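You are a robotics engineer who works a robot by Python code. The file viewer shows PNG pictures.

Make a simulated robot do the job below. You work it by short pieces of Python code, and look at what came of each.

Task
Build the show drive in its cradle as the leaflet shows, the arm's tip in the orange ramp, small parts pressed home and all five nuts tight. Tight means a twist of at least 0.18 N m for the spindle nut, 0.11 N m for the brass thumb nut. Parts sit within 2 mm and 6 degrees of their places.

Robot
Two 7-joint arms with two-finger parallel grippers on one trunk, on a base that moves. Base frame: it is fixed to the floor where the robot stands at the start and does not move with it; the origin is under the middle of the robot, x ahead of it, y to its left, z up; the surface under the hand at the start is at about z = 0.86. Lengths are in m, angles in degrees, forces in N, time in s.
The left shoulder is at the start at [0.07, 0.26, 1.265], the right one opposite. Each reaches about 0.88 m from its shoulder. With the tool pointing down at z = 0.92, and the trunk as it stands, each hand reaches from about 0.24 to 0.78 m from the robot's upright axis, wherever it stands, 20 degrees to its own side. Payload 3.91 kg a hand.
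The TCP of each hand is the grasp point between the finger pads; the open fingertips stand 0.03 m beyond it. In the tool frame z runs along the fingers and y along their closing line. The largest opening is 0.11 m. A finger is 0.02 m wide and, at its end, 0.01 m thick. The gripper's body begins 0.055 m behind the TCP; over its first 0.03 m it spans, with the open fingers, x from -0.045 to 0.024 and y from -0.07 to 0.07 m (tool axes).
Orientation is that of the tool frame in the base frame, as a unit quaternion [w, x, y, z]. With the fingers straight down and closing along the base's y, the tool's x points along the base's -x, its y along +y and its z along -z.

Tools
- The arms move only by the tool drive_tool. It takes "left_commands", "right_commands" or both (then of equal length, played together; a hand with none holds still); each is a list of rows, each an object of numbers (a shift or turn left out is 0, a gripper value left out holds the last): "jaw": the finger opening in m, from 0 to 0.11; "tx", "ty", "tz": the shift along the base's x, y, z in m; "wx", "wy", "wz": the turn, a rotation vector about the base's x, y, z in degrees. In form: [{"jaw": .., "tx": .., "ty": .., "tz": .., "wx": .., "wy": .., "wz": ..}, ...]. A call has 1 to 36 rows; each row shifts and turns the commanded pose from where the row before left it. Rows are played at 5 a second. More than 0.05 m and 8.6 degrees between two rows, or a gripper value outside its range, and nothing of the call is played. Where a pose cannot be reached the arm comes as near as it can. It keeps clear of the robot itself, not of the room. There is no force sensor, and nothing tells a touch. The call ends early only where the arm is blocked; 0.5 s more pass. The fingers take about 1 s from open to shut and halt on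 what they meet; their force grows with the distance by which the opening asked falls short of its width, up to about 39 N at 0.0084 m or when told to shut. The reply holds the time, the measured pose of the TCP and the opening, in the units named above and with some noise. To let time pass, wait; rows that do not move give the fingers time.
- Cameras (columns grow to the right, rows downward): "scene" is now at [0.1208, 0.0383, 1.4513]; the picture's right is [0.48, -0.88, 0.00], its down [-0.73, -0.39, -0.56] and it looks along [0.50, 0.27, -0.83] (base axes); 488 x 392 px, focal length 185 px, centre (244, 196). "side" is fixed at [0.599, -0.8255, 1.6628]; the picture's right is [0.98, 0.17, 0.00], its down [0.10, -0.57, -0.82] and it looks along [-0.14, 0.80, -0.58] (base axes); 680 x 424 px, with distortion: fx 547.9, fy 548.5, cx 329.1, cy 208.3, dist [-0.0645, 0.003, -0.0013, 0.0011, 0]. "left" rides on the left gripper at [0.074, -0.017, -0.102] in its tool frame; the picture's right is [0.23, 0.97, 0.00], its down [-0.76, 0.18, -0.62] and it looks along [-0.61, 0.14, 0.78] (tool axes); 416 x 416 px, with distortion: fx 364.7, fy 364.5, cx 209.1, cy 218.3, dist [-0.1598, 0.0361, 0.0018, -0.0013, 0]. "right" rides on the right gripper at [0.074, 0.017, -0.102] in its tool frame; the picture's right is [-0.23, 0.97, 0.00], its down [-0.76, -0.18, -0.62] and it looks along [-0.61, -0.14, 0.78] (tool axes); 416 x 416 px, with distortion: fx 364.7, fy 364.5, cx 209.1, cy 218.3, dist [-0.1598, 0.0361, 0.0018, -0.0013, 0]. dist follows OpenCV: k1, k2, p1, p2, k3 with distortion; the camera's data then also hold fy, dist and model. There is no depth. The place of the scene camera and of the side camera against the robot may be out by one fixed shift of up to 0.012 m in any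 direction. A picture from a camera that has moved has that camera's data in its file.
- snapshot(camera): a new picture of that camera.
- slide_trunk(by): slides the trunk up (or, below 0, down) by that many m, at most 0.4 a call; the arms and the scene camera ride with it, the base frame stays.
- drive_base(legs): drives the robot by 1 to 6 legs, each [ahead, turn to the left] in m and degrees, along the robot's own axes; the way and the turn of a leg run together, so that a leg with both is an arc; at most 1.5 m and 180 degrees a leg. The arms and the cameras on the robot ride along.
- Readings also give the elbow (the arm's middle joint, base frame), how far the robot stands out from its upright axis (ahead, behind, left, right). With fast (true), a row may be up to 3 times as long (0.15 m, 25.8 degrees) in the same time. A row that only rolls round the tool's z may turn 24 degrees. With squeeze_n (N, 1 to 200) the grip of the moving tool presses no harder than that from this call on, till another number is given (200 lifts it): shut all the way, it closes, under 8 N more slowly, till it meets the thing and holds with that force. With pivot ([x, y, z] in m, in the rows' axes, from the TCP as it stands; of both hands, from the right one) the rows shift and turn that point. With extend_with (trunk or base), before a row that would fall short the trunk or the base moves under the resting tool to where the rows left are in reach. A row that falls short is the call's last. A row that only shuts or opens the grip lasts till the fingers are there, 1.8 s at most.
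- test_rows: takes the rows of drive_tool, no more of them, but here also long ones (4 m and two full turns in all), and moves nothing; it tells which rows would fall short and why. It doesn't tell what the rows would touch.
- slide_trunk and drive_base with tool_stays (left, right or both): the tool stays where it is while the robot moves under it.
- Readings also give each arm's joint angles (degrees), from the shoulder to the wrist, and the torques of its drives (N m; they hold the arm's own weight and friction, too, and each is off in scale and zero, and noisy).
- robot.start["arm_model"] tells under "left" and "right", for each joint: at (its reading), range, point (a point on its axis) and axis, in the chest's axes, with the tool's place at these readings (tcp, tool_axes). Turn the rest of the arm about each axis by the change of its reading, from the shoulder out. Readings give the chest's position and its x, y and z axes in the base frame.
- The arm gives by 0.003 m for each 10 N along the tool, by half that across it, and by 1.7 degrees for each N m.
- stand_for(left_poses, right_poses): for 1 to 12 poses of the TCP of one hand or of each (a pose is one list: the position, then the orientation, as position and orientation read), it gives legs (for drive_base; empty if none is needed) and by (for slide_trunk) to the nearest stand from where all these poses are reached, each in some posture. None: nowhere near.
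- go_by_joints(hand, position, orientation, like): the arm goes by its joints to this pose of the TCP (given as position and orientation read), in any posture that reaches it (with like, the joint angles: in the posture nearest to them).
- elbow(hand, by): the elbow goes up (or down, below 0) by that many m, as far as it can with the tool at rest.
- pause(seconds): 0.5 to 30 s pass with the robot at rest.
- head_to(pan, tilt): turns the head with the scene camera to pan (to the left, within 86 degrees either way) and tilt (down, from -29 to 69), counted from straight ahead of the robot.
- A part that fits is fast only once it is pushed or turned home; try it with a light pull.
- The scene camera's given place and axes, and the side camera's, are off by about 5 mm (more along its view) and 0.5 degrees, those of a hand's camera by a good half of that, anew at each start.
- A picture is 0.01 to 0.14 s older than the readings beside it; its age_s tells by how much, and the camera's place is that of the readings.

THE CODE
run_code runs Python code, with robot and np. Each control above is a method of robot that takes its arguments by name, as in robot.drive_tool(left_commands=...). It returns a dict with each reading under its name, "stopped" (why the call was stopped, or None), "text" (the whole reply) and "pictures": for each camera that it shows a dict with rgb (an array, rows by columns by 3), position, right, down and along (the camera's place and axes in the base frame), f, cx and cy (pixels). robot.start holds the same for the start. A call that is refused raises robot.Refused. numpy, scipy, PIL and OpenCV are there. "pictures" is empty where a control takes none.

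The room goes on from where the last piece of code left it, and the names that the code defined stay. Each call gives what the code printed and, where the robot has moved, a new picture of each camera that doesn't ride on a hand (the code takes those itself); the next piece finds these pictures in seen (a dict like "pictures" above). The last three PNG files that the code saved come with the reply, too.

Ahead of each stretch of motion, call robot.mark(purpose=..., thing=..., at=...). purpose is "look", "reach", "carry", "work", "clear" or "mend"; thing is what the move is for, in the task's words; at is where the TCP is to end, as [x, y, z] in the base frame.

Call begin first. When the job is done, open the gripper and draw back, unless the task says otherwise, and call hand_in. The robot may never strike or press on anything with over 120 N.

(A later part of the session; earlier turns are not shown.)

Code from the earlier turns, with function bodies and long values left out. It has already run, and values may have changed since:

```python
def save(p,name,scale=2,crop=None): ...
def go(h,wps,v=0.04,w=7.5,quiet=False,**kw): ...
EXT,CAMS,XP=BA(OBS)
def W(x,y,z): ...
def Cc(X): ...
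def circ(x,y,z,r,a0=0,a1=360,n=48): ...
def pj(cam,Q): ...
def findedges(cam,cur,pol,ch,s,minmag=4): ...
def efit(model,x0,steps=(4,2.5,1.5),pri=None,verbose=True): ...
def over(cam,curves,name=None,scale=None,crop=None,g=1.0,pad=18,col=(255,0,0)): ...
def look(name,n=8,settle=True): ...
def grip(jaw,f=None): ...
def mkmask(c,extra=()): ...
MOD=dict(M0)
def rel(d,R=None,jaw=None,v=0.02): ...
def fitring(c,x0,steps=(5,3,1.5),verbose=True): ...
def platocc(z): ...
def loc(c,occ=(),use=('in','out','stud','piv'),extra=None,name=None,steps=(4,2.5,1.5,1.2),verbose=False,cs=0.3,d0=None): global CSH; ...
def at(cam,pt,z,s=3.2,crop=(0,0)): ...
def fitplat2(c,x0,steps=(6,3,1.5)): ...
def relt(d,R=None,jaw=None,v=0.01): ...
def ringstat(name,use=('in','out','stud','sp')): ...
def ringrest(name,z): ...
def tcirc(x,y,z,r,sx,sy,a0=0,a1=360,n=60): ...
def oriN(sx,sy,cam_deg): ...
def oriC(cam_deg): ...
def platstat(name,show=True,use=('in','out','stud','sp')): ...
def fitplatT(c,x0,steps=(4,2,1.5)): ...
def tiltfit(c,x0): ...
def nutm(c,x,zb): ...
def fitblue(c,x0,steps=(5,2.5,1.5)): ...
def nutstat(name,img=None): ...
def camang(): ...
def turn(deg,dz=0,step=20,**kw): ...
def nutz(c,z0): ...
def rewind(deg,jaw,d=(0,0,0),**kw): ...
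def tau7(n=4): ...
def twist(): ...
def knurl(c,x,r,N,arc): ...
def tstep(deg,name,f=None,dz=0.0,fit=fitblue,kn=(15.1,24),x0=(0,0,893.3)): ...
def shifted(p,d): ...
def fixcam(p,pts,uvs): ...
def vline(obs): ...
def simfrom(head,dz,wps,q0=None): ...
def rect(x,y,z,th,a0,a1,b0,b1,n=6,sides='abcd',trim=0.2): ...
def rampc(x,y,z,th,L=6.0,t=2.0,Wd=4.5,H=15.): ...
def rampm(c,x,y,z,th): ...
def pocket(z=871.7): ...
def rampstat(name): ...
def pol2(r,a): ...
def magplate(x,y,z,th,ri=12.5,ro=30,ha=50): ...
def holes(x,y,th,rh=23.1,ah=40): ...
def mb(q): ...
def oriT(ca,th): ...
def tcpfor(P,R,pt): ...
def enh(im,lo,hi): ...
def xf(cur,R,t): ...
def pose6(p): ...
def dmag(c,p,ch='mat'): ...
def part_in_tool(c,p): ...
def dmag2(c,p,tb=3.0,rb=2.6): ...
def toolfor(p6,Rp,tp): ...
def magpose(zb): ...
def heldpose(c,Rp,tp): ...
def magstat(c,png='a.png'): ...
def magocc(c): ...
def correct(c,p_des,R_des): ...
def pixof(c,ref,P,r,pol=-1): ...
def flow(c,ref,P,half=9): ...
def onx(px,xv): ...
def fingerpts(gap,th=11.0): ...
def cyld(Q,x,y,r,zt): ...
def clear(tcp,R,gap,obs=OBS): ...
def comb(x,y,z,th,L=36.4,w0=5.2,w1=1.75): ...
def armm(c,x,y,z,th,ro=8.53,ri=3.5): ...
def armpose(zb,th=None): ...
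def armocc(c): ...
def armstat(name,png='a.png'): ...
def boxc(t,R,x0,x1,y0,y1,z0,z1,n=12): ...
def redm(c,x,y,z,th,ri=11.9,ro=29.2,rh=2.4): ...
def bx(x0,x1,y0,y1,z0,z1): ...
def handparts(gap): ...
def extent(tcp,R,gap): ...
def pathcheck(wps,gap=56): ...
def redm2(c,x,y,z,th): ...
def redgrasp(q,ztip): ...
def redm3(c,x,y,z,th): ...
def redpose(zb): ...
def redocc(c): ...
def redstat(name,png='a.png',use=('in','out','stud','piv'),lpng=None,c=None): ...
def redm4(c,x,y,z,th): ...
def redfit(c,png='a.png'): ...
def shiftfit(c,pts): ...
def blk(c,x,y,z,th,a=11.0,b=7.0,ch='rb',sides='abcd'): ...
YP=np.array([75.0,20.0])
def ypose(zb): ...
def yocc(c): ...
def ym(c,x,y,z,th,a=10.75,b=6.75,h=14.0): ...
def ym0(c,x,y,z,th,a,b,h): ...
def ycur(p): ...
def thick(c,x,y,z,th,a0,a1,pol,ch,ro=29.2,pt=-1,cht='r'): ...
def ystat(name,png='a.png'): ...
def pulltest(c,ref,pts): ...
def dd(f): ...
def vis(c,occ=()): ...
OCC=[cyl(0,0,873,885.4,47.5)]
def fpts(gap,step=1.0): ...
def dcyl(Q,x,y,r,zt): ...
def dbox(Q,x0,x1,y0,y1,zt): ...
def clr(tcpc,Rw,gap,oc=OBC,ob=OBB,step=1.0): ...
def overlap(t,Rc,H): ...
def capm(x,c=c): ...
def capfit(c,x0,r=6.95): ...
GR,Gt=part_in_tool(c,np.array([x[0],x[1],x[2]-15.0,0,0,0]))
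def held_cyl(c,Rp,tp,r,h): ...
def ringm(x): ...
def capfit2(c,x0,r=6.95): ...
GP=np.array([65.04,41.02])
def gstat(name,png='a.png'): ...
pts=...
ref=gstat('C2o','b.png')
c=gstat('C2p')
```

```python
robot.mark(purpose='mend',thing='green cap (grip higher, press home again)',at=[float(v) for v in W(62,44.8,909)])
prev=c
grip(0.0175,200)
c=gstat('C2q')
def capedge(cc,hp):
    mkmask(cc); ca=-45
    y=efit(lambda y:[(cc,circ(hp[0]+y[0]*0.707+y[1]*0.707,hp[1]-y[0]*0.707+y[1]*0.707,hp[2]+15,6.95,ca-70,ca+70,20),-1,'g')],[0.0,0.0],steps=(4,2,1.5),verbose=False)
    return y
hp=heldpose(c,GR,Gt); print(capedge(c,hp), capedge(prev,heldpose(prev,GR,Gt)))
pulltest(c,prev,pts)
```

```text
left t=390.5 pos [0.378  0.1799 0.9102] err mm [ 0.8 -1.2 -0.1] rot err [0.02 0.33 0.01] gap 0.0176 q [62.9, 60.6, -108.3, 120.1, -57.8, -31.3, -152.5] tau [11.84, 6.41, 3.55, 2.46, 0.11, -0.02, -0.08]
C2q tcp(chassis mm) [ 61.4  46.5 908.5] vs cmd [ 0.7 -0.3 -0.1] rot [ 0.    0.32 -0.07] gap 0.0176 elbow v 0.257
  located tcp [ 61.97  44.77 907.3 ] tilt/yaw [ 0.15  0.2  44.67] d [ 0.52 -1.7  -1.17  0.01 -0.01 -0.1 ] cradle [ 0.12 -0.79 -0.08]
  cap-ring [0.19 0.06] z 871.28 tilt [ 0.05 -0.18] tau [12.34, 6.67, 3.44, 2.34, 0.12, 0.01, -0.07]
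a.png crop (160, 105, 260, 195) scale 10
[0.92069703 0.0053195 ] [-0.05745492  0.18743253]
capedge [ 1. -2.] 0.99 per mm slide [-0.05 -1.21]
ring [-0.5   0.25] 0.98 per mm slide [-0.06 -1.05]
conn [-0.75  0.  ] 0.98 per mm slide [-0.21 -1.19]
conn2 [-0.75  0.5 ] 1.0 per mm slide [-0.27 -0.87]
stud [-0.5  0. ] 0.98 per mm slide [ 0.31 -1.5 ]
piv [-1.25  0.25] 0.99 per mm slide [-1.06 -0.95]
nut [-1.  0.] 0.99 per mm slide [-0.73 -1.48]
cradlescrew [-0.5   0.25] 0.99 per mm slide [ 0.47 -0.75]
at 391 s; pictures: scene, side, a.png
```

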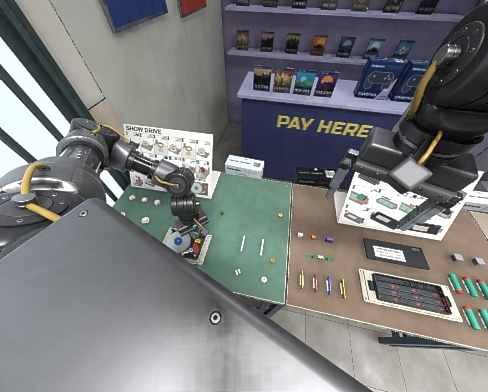

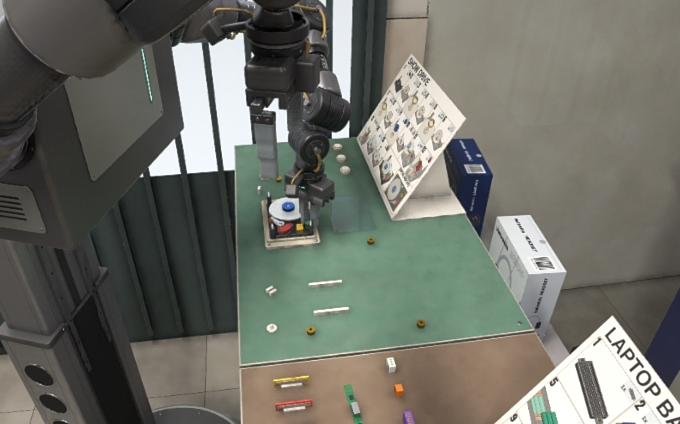

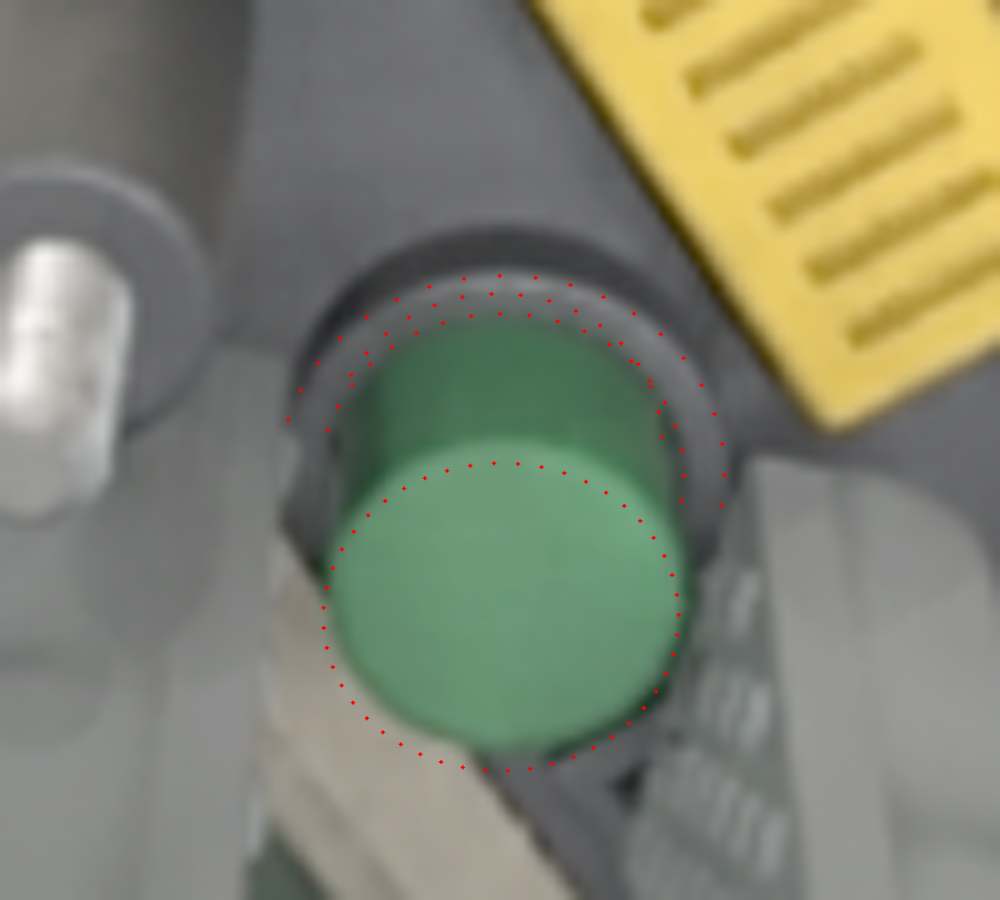

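```python
r=go('left',[rel((0.0,0.0,2.0),v=0.003)],quiet=True)
grip(0.0,38)
c0=gstat('C2r','b.png')
robot.mark(purpose='work',thing='green cap (press home)',at=[float(v) for v in W(62,44.8,908.5)])
r=go('left',[rel((0,0,-8.5),v=0.002)],quiet=True)
c=gstat('C2s')
pulltest(c,c0,pts)
```

```text
left t=392.1 pos [0.3788 0.181  0.9119] err mm [ 1.6 -0.1 -0.4] rot err [0.02 0.33 0.01] gap 0.0123 q [63.1, 60.8, -108.2, 120.4, -58.1, -31.2, -152.3] tau [12.27, 6.87, 3.43, 2.21, 0.15, -0.03, -0.07]
C2r tcp(chassis mm) [ 60.8  47.1 909.7] vs cmd [ 1.1  0.4 -0.8] rot [ 0.01  0.33 -0.06] gap 0.0123 elbow v 0.258
  located tcp [ 61.85  45.25 909.08] tilt/yaw [ 0.15  0.21 44.69] d [ 1.01 -1.86 -0.64 -0.   -0.   -0.09] cradle [ 0.08 -0.79 -0.1 ]
  cap-ring [0.07 0.53] z 873.07 tilt [ 0.04 -0.18] tau [12.18, 6.92, 3.59, 2.27, 0.13, -0.03, -0.1]
b.png crop (160, 105, 260, 195) scale 10
C2s tcp(chassis mm) [ 61.4  47.4 909.8] vs cmd [1.5 0.  7.7] rot [-0.01  0.19 -0.11] gap 0.0123 elbow v 0.259
  located tcp [ 61.75  44.95 908.61] tilt/yaw [ 0.05  0.12 44.63] d [ 0.38 -2.44 -1.14  0.    0.   -0.1 ] cradle [ 0.02 -0.77 -0.1 ]
  cap-ring [-0.    0.31] z 872.59 tilt [ 0.17 -0.24] tau [7.06, 4.96, 0.86, 0.36, 0.82, 0.05, -0.06]
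a.png crop (160, 105, 260, 195) scale 10
capedge [0.5  0.25] 1.0 per mm slide [-0.05 -1.18]
ring [-0.25  0.75] 0.98 per mm slide [-0.05 -1.02]
conn [-0.5  0.5] 0.99 per mm slide [-0.21 -1.16]
conn2 [-0.75  0.5 ] 0.99 per mm slide [-0.26 -0.84]
stud [-1.    0.75] 0.96 per mm slide [ 0.3  -1.46]
piv [0.  0.5] 0.99 per mm slide [-1.04 -0.93]
nut [0. 1.] 1.0 per mm slide [-0.73 -1.46]
cradlescrew [-0.75  0.75] 0.99 per mm slide [ 0.46 -0.73]
at 394 s; pictures: scene, side, b.png, a.png
```

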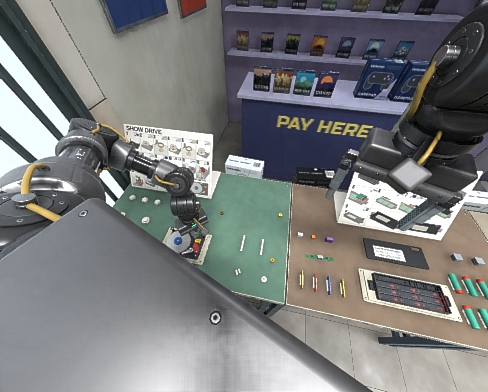

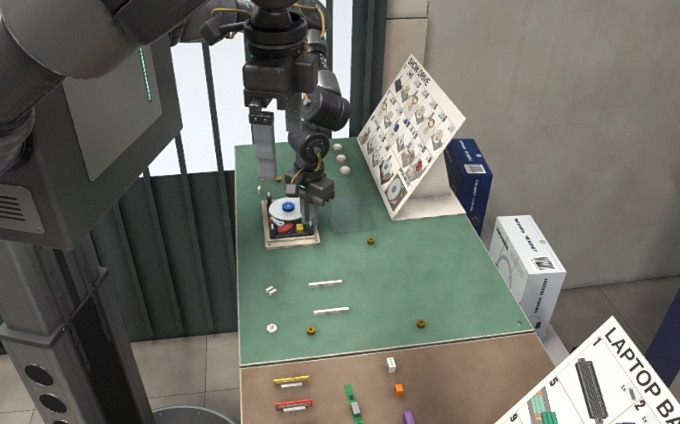

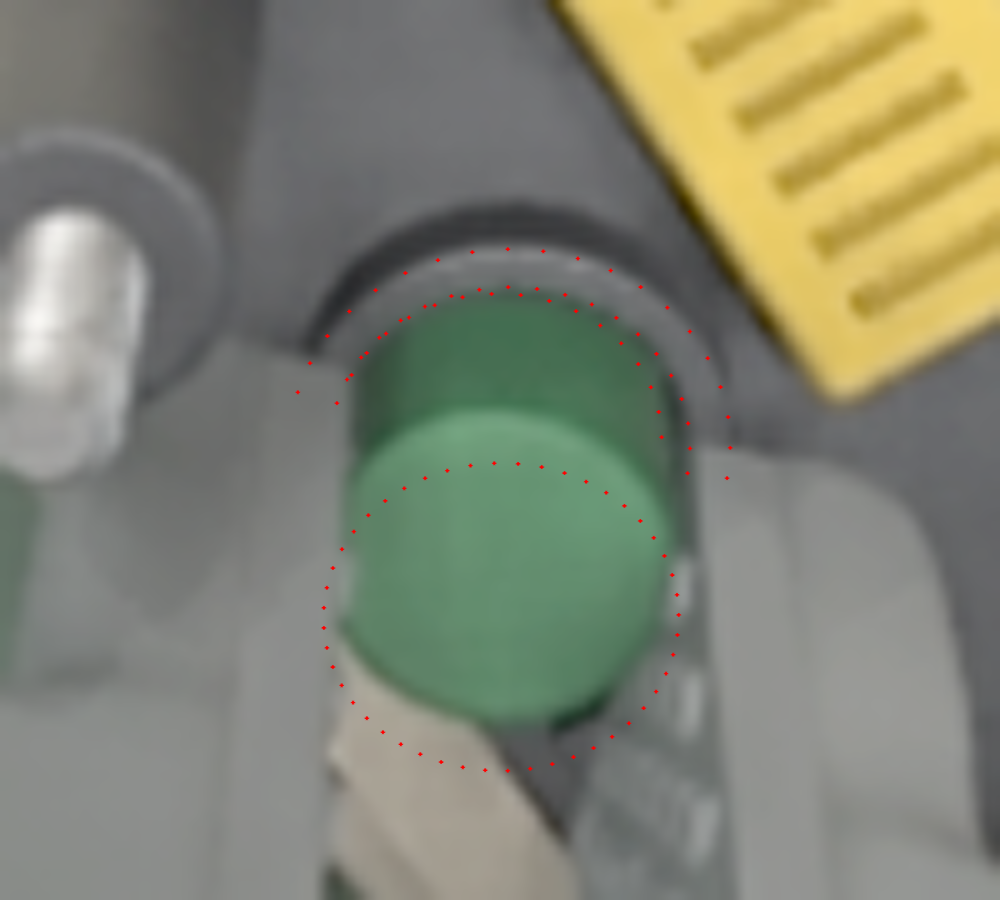

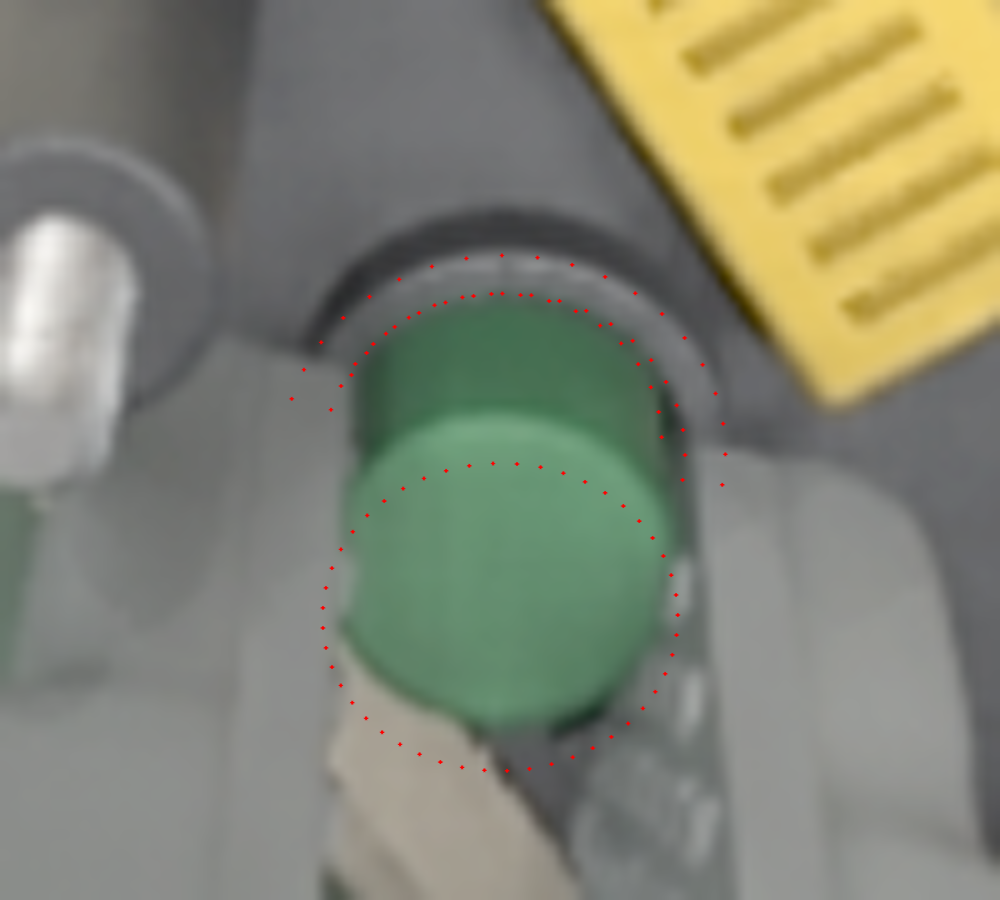

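```python
r=go('left',[rel((0,0,7.4),v=0.003)],quiet=True)
grip(0.0,1)
ref=gstat('C2t','b.png')
robot.mark(purpose='work',thing='green cap (light pull check)',at=[float(v) for v in W(62,44.8,910)])
r=go('left',[rel((0,0,2.8),v=0.001)],quiet=True)
c=gstat('C2u')
pulltest(c,ref,pts)
```

```text
left t=396.4 pos [0.3782 0.1812 0.9113] err mm [1.  0.1 0.1] rot err [0.02 0.33 0.01] gap 0.0134 q [62.8, 60.9, -108.0, 120.4, -58.1, -31.2, -152.5] tau [12.18, 7.21, 3.45, 2.35, 0.09, -0.1, -0.04]
C2t tcp(chassis mm) [ 59.8  46.3 910. ] vs cmd [-0.   1.2  0.5] rot [ 0.02  0.28 -0.06] gap 0.0134 elbow v 0.259
  located tcp [ 61.4   44.7  908.87] tilt/yaw [ 0.13  0.17 44.69] d [ 1.64 -1.61 -1.08 -0.   -0.   -0.09] cradle [ 0.07 -0.71 -0.1 ]
  cap-ring [-0.38  0.01] z 872.85 tilt [ 0.09 -0.19] tau [12.17, 6.72, 3.46, 2.42, 0.13, 0.01, -0.08]
b.png crop (160, 105, 260, 195) scale 10
C2u tcp(chassis mm) [ 61.1  46.4 911.6] vs cmd [ 0.5 -0.  -0.6] rot [-0.01  0.34 -0.09] gap 0.0134 elbow v 0.261
  located tcp [ 61.26  45.13 910.71] tilt/yaw [ 0.15  0.23 44.65] d [ 0.19 -1.26 -0.89  0.   -0.   -0.09] cradle [ 0.15 -0.77 -0.13]
  cap-ring [-0.52  0.4 ] z 874.70 tilt [ 0.03 -0.19] tau [11.85, 6.38, 3.57, 2.46, 0.11, -0.03, -0.07]
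a.png crop (160, 105, 260, 195) scale 10
capedge [0. 0.] 0.99 per mm slide [-0.04 -1.18]
ring [ 0.75 -2.75] 0.97 per mm slide [-0.04 -1.03]
conn [ 0.5 -3. ] 0.9 per mm slide [-0.2  -1.16]
conn2 [ 0.25 -2.5 ] 0.99 per mm slide [-0.25 -0.85]
stud [ 1.25 -3.75] 0.95 per mm slide [ 0.32 -1.46]
piv [-1.   -2.75] 0.99 per mm slide [-1.03 -0.93]
nut [-0.75 -3.5 ] 0.99 per mm slide [-0.72 -1.46]
cradlescrew [ 1.25 -2.5 ] 0.98 per mm slide [ 0.47 -0.73]
at 398 s; pictures: scene, side, b.png, a.png
```

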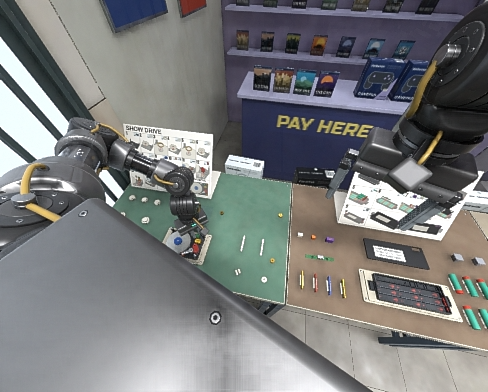

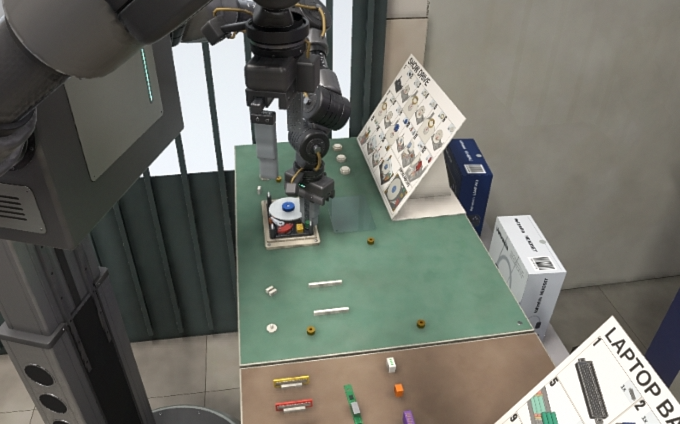

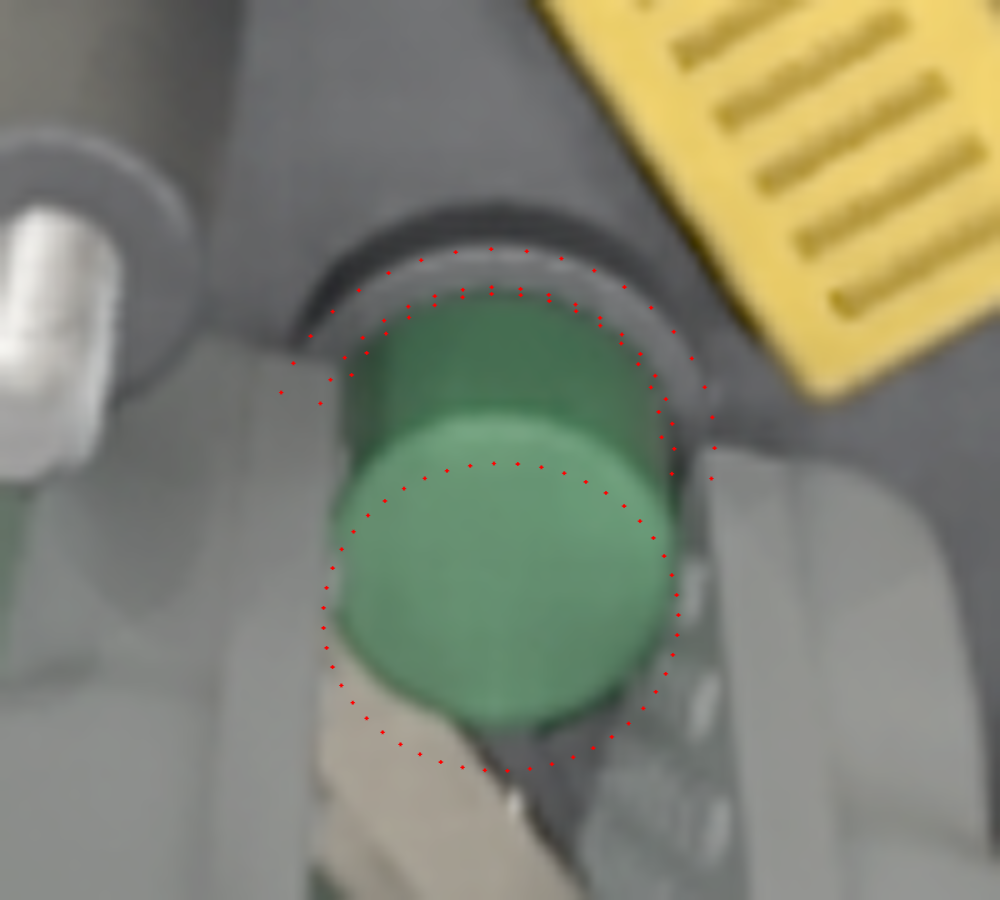

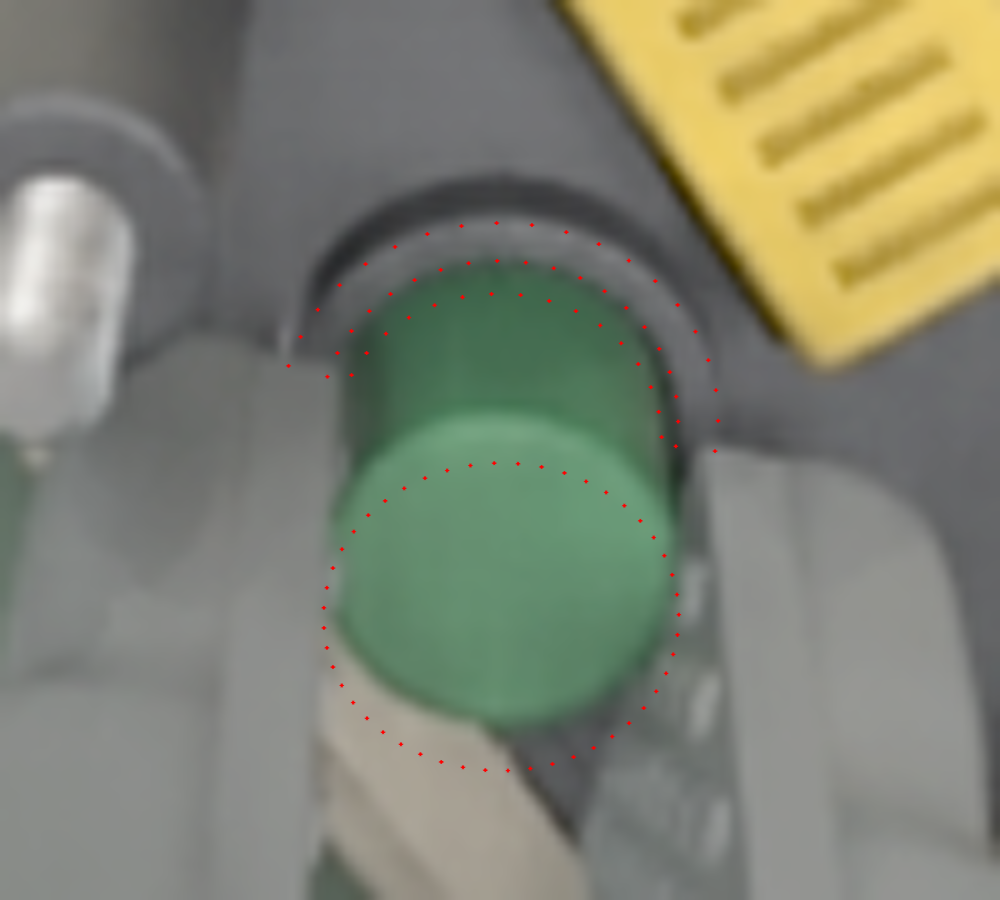

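```python
def connm(x,keys):
    o=[]
    for k in keys:
        cc=CAMS[k]
        for cu in rect(x[0],x[1],x[2],x[3],-x[4],x[4],-x[5],x[5],n=8,trim=0.15):
            o.append((cc,cu,-1,'rb'))
    return o
for k in ['U3a','U3b','U3d','C2a','C2b','C2j','C2q']: mkmask(CAMS[k])
cc=CAMS['U3b']; 
xq=efit(lambda x:connm(x,['U3a','U3b','U3d','C2a','C2b','C2j','C2q']),[75,20,883.5,0,11,7],steps=(1.5,1.2,1))
over(CAMS['C2a'],[q[1] for q in connm(xq,['C2a'])],'a.png',scale=10,crop=(195,45,285,135),g=0.7)
over(CAMS['U3b'],[q[1] for q in connm(xq,['U3b'])],'b.png',scale=10,crop=(105,55,200,140),g=0.7)
def pockm(x):
    o=[]
    for k,sides in [('U2b',(0,2)),('V2b',(1,2))]:
        cc=CAMS[k]
        cs=rect(x[0],x[1],x[2],x[3],-x[4],x[4],-x[5],x[5],n=8,trim=0.15)
        for cu in cs:
            mid=cu[0].mean(0); n=cu[2][0] if abs(cu[2][0][:2]@(mid[:2]-x[:2]))>1 else cu[1][0]
            cp=Cc(cc['position'])[0]
            if (mid[:2]-np.array(x[:2]))@(cp[:2]-mid[:2])<-200: o.append((cc,cu,1,'g'))
    return o
try:
    xp=efit(pockm,np.array([75,20,872.5,0,11.55,7.6]),steps=(1.5,1.2,1),pri=lambda x:np.array([(x[2]-872.5)/0.3,(x[5]-7.6)/0.1,(x[4]-11.6)/0.1]))
except Exception as e: print(e)
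print(YP)
```

```text
fit [ 75.05  19.96 883.09   0.7   11.03   7.  ] sd [0.03 0.01 0.06 0.12 0.01 0.01] n [8, 8, 8, 8, 8, 8, 4, 6, 8, 8, 5, 7, 8, 8, 8, 8, 8, 8, 8, 8, 8, 8, 8, 8, 8, 8, 8, 8] med px [0.09, 0.1, 0.1, 0.11, 0.15, 0.09, 0.1, 0.1, 0.1, 0.09, 0.1, 0.12, 0.25, 0.29, 0.2, 0.1, 0.1, 0.14, 0.01, 0.2, 0.1, 0.11, 0.21, 0.15, 0.1, 0.06, 0.11, 0.15]
a.png crop (195, 45, 285, 135) scale 10
b.png crop (105, 55, 200, 140) scale 10
fit [ 74.95  20.17 873.56  -0.36  11.58   7.6 ] sd [0.04 0.13 0.24 0.33 0.1  0.1 ] n [8, 8, 8, 8] med px [0.05, 0.08, 0.01, 0.1]
[75. 20.]
at 398 s; pictures: a.png, b.png
```

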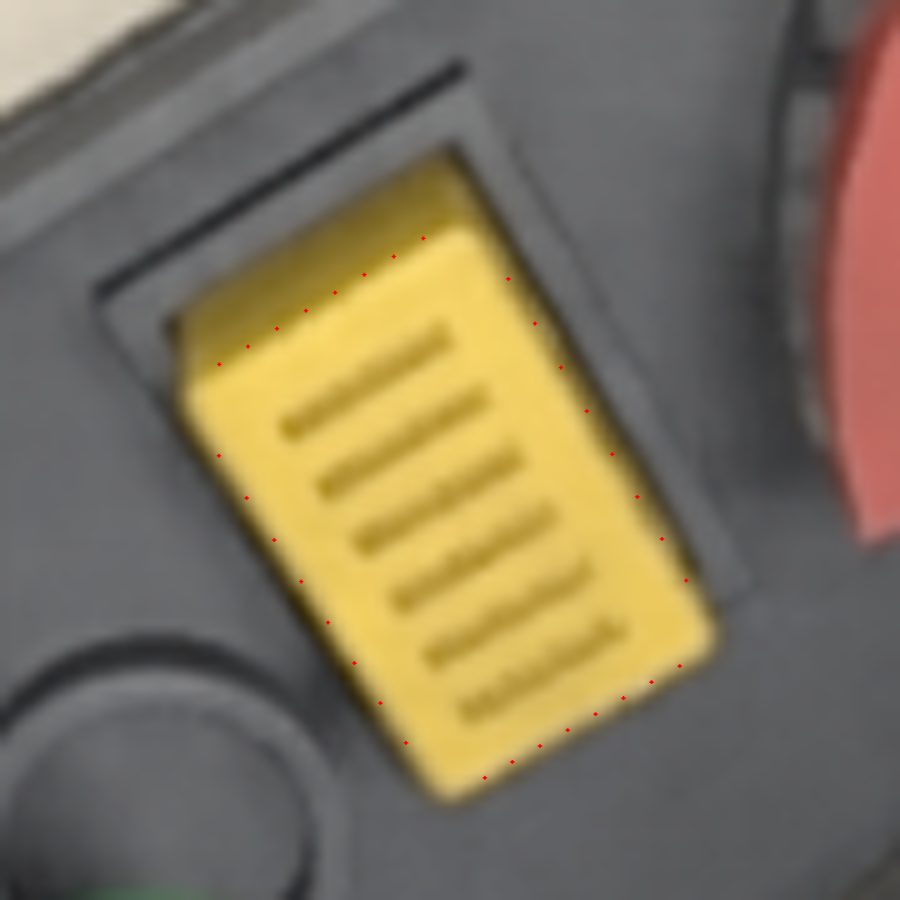

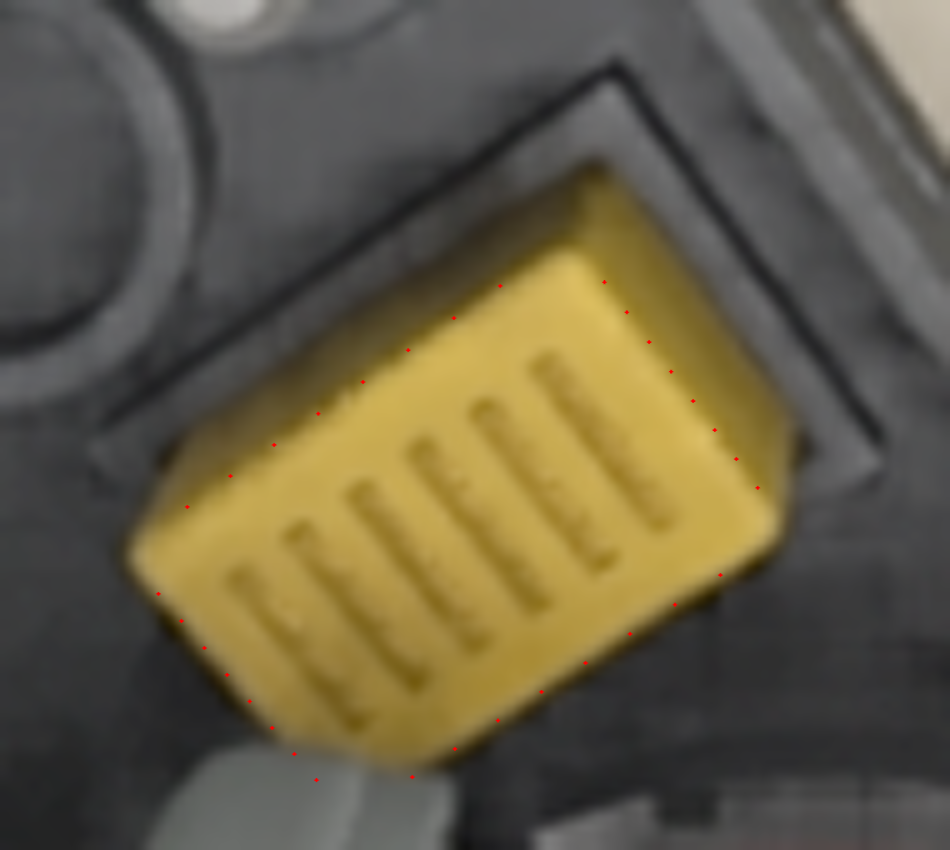

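```python
def capring(cc):
    mkmask(cc); ca=-45
    e1=np.array([0.707,-0.707]); e2=np.array([0.707,0.707])
    m0=cc.pop('mask')
    f=lambda y:GP+y[0]*e1+y[1]*e2
    yr=efit(lambda y:[(cc,circ(*f(y),874.3,9.26,ca-62,ca+62,30),-1,'g')],[0.,0.],steps=(1.5,1.2),verbose=False)
    best=None
    t=Cc(cc['tcp'][0])[0]
    for a0 in (0,-1,-2,-3):
        yc=efit(lambda y:[(cc,circ(*f(y),884.5,6.95,ca-52,ca+52,30),-1,'g')],[a0,0.],steps=(2.5,1.5,1.2),verbose=False)
        u,n_,ok=findedges(cc,circ(*f(yc),884.5,6.95,ca-52,ca+52,30),-1,'g',1.2)[:3]
        res=np.abs(((u-pj(cc,circ(*f(yc),884.5,6.95,ca-52,ca+52,30)[0]))*n_).sum(1))[ok]
        sc=(res<0.3).sum()
        if best is None or sc>best[0]: best=(sc,yc)
    cc['mask']=m0
    return best[1]-yr,yr,best[0]
for k in ['C2e','C2f','C2g','C2h','C2m','C2n','C2o','C2p','C2q','C2r','C2s','C2t','C2u']:
    try:
        d_,yr,sc=capring(CAMS[k]); print(k,'cap-ring (toward cam, side)',d_.round(2),'ring',yr.round(2),sc,'tcp z',Cc(CAMS[k]['tcp'][0])[0][2].round(2))
    except Exception as e: print(k,e)
```

```text
C2e cap-ring (toward cam, side) [-0.84 -0.03] ring [0.24 0.07] 30 tcp z 906.32
C2f cap-ring (toward cam, side) [-0.57 -0.17] ring [0.16 0.08] 30 tcp z 906.07
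C2g cap-ring (toward cam, side) [-0.58 -0.14] ring [ 0.06 -0.1 ] 30 tcp z 906.09
C2h cap-ring (toward cam, side) [-1.26 -0.3 ] ring [0.07 0.04] 30 tcp z 907.26
C2m cap-ring (toward cam, side) [-1.39  0.06] ring [ 0.12 -0.01] 30 tcp z 908.77
C2n cap-ring (toward cam, side) [-0.5   0.54] ring [0.03 0.1 ] 30 tcp z 906.19
C2o cap-ring (toward cam, side) [-0.57  0.5 ] ring [0.05 0.09] 30 tcp z 906.34
C2p cap-ring (toward cam, side) [-1.21  0.35] ring [-0.    0.16] 30 tcp z 907.45
C2q cap-ring (toward cam, side) [-0.04  0.01] ring [ 0.17 -0.01] 29 tcp z 907.3
C2r cap-ring (toward cam, side) [-0.23  0.77] ring [ 0.18 -0.  ] 30 tcp z 909.08
C2s cap-ring (toward cam, side) [0.04 0.44] ring [ 0.17 -0.03] 30 tcp z 908.61
C2t cap-ring (toward cam, side) [-0.16 -0.12] ring [0.17 0.05] 29 tcp z 908.87
C2u cap-ring (toward cam, side) [-1.54 -0.23] ring [0.27 0.09] 29 tcp z 910.71
at 398 s; pictures: none, as the robot has not moved
```

```python
robot.mark(purpose='mend',thing='green cap (lift clear, set in again)',at=[float(v) for v in W(61.7,44.7,909.5)])
grip(0.0,12)
r=go('left',[rel((0.3,-0.2,9.5),v=0.005)],quiet=True)
c=look('C3a'); c=loc(c,OCC+[held_cyl(c,GR,Gt+[0,0,3.3],7.2,15)],cs=0.5); CAMS['C3a']=c
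mkmask(c)
hp=heldpose(c,GR,Gt+[0,0,3.3]); ca=-45
def capfit3(c,hp):
    return efit(lambda y:[(c,circ(y[0],y[1],hp[2]+15,6.95,ca-52,ca+52,20),-1,'g'),(c,circ(y[0],y[1],hp[2]+15,6.95,ca+140,ca+220,14),0,'g'),(c,circ(y[0],y[1],hp[2],6.95,ca-50,ca+50,16),-1,'rg')],hp[:2],steps=(2.5,1.5,1.2))
y=capfit3(c,hp); print(hp[:3].round(2),y.round(2))
over(c,[circ(y[0],y[1],hp[2]+15,6.95),circ(y[0],y[1],hp[2],6.95,-120,30,16),circ(GP[0],GP[1],874.3,7.6,-130,40,20),circ(GP[0],GP[1],874.3,9.3,-130,40,20)],'a.png',scale=10,crop=(160,95,260,185),g=0.6)
```

```text
left t=399.0 pos [0.3766 0.1817 0.9127] err mm [-0.6  0.6 -1.3] rot err [0.02 0.33 0.01] gap 0.0131 q [63.0, 61.0, -108.0, 120.8, -58.4, -31.3, -152.2] tau [12.29, 6.56, 3.52, 2.78, 0.11, 0.05, -0.08]
C3a tcp(chassis mm) [ 61.4  46.2 920.7] vs cmd [ 0.5 -0.1 -1. ] rot [ 0.02  0.3  -0.06] gap 0.0131 elbow v 0.259
  located tcp [ 62.02  45.19 920.46] tilt/yaw [ 0.2   0.24 44.61] d [ 0.6  -1.   -0.24 -0.    0.08 -0.17] cradle [ 0.22 -0.64 -0.16]
fit [65.65 41.28] sd [0.06 0.07] n [14, 9, 0] med px [0.11, 0.7, None]
[ 65.25  41.44 881.14] [65.65 41.28]
a.png crop (160, 95, 260, 185) scale 10
at 400 s; pictures: scene, side, a.png
```

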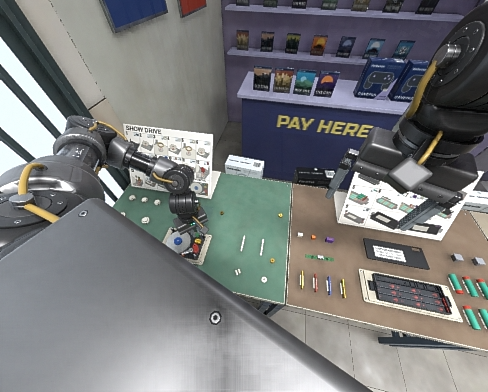

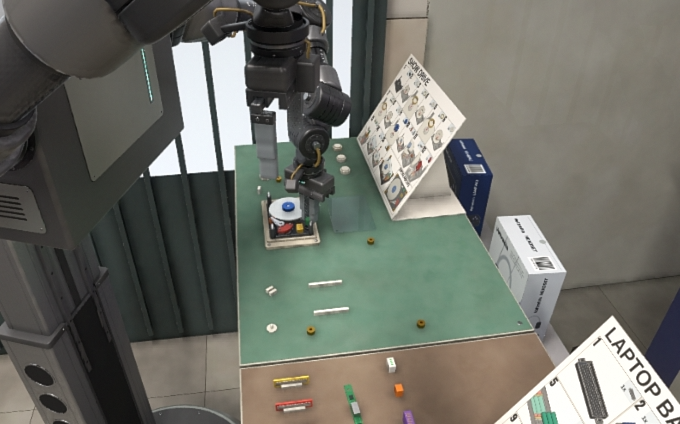

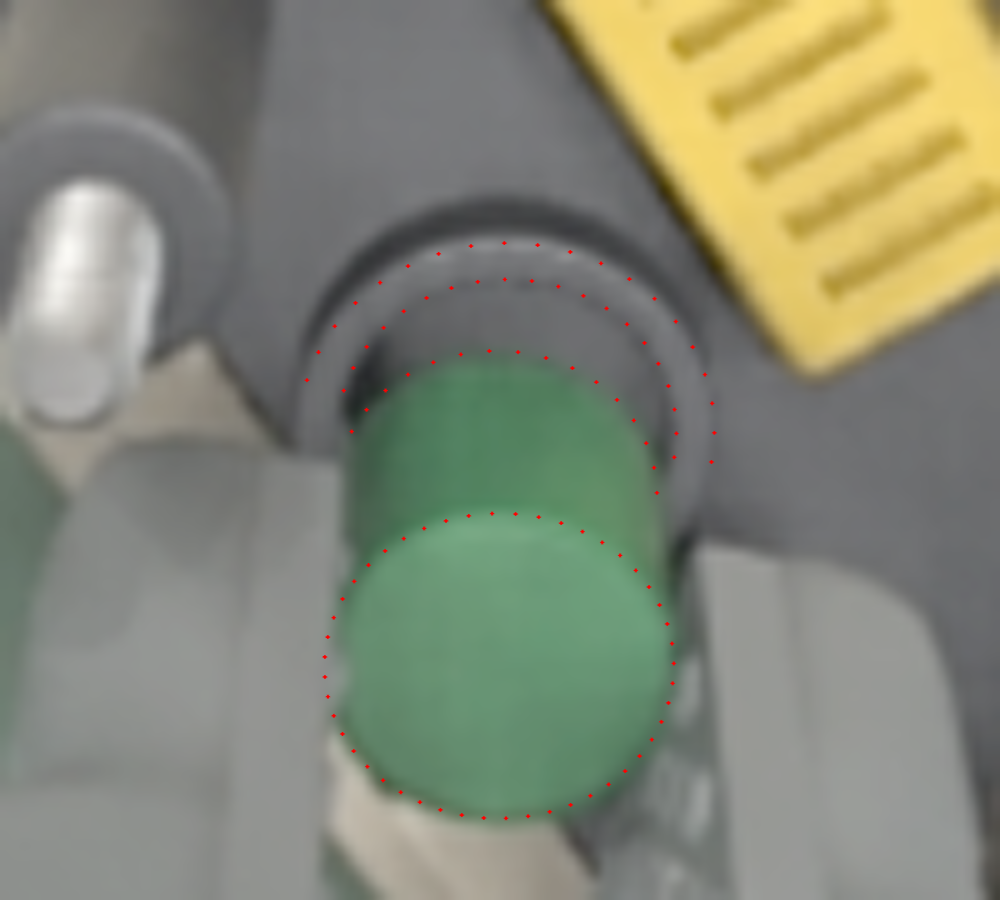

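```python
GR,Gt=part_in_tool(c,np.array([y[0],y[1],hp[2],-45,0,0])); print(Gt)
r=go('left',[rel((-0.3,-0.2,-6.2),v=0.003)],quiet=True)
c=gstat('C3b')
```

```text
[ 5.21980901 -0.01987569 39.3322035 ]
C3b tcp(chassis mm) [ 60.7  47.5 914.6] vs cmd [ 1.8  0.9 -0.9] rot [ 0.01  0.31 -0.05] gap 0.0131 elbow v 0.26
  located tcp [ 61.52  45.2  914.07] tilt/yaw [ 0.19  0.16 44.69] d [ 0.86 -2.32 -0.57  0.06  0.01 -0.1 ] cradle [ 0.03 -0.66 -0.14]
  cap-ring [0.1  0.33] z 874.75 tilt [0.08 0.03] tau [12.38, 7.04, 3.48, 2.46, 0.09, 0.01, -0.07]
a.png crop (160, 105, 260, 195) scale 10
at 402 s; pictures: scene, side, a.png
```

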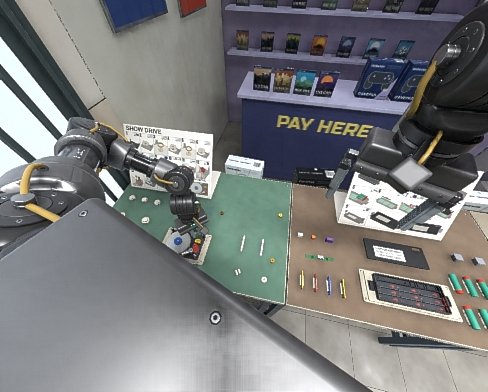

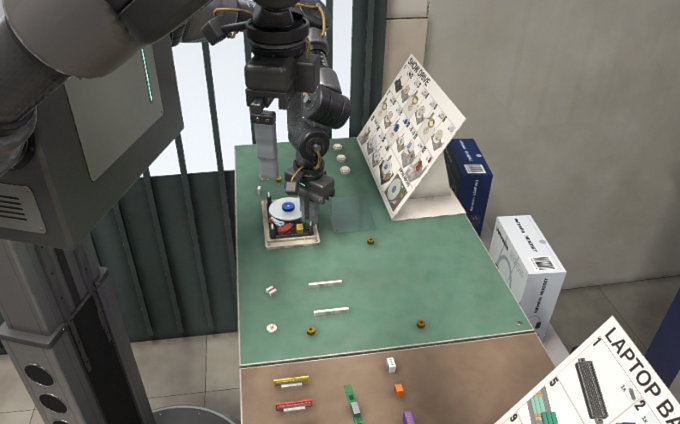

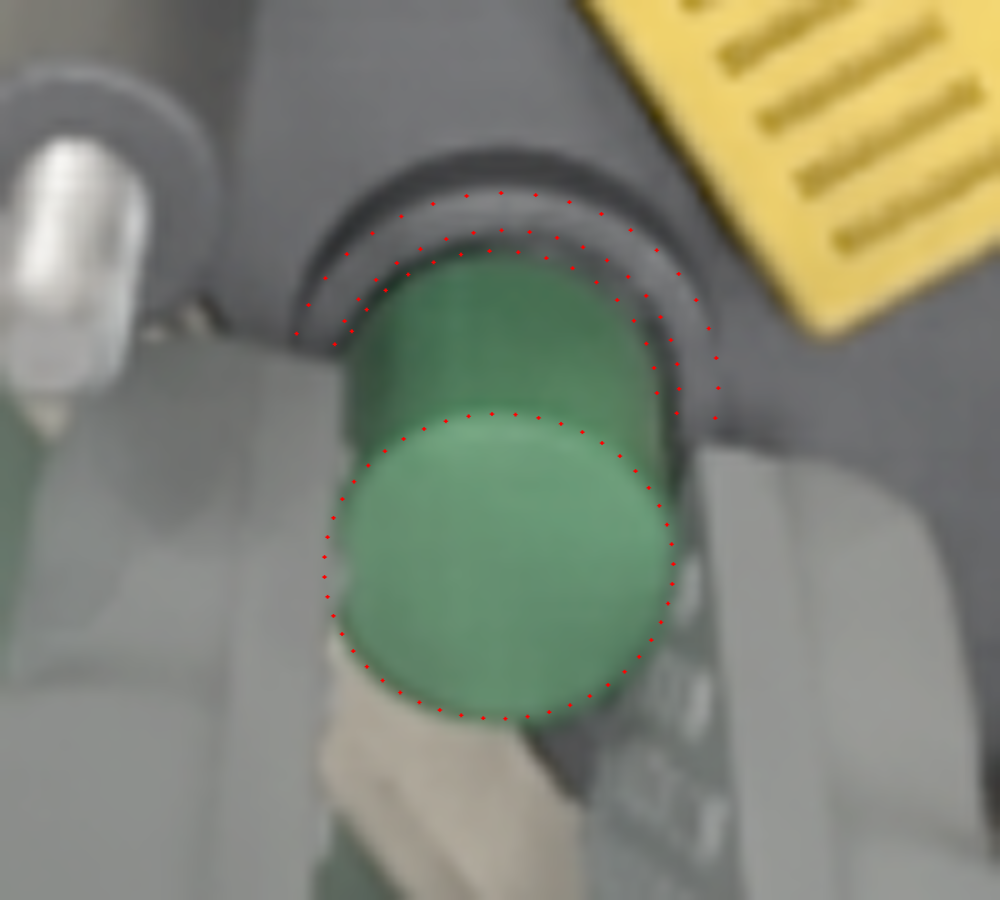

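```python
r=go('left',[rel((0,-0.15,-4.8),v=0.002)],quiet=True)
c0=gstat('C3c','b.png'); print(capring(c0))
grip(0.0175,200)
c=gstat('C3d'); print(capring(c))
```

```text
C3c tcp(chassis mm) [ 60.5  47.  909.6] vs cmd [ 1.4  0.9 -1.1] rot [-0.    0.32 -0.09] gap 0.0131 elbow v 0.258
  located tcp [ 61.58  44.78 908.85] tilt/yaw [ 0.13  0.21 44.66] d [ 1.09 -2.26 -0.76 -0.   -0.   -0.09] cradle [-0.01 -0.46 -0.12]
  cap-ring [ 0.21 -0.11] z 869.53 tilt [ 0.06 -0.05] tau [12.35, 7.15, 3.55, 2.54, 0.09, -0.01, -0.06]
b.png crop (160, 105, 260, 195) scale 10
(array([-0.20471371, -0.06832797]), array([0.30601506, 0.14820072]), np.int64(29))
left t=403.8 pos [0.378  0.1822 0.9114] err mm [ 1.3  1.3 -1.1] rot err [0.02 0.33 0.01] gap 0.0173 q [63.4, 60.6, -109.2, 120.1, -57.1, -31.2, -152.7] tau [11.78, 6.9, 3.59, 2.28, 0.15, -0.04, -0.09]
C3d tcp(chassis mm) [ 60.2  47.1 909.5] vs cmd [ 1.4  1.2 -1.3] rot [-0.    0.32 -0.08] gap 0.0173 elbow v 0.258
  located tcp [ 61.37  44.88 908.71] tilt/yaw [ 0.13  0.21 44.67] d [ 1.12 -2.23 -0.76 -0.01 -0.01 -0.09] cradle [ 0.01 -0.43 -0.12]
  cap-ring [-0.   -0.01] z 869.39 tilt [ 0.06 -0.05] tau [12.38, 6.51, 3.5, 2.49, 0.11, -0.02, -0.07]
a.png crop (160, 105, 260, 195) scale 10
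(array([-0.42854611, -0.2135721 ]), array([0.3058725 , 0.18939467]), np.int64(30))
at 404 s; pictures: scene, side, b.png, a.png
```

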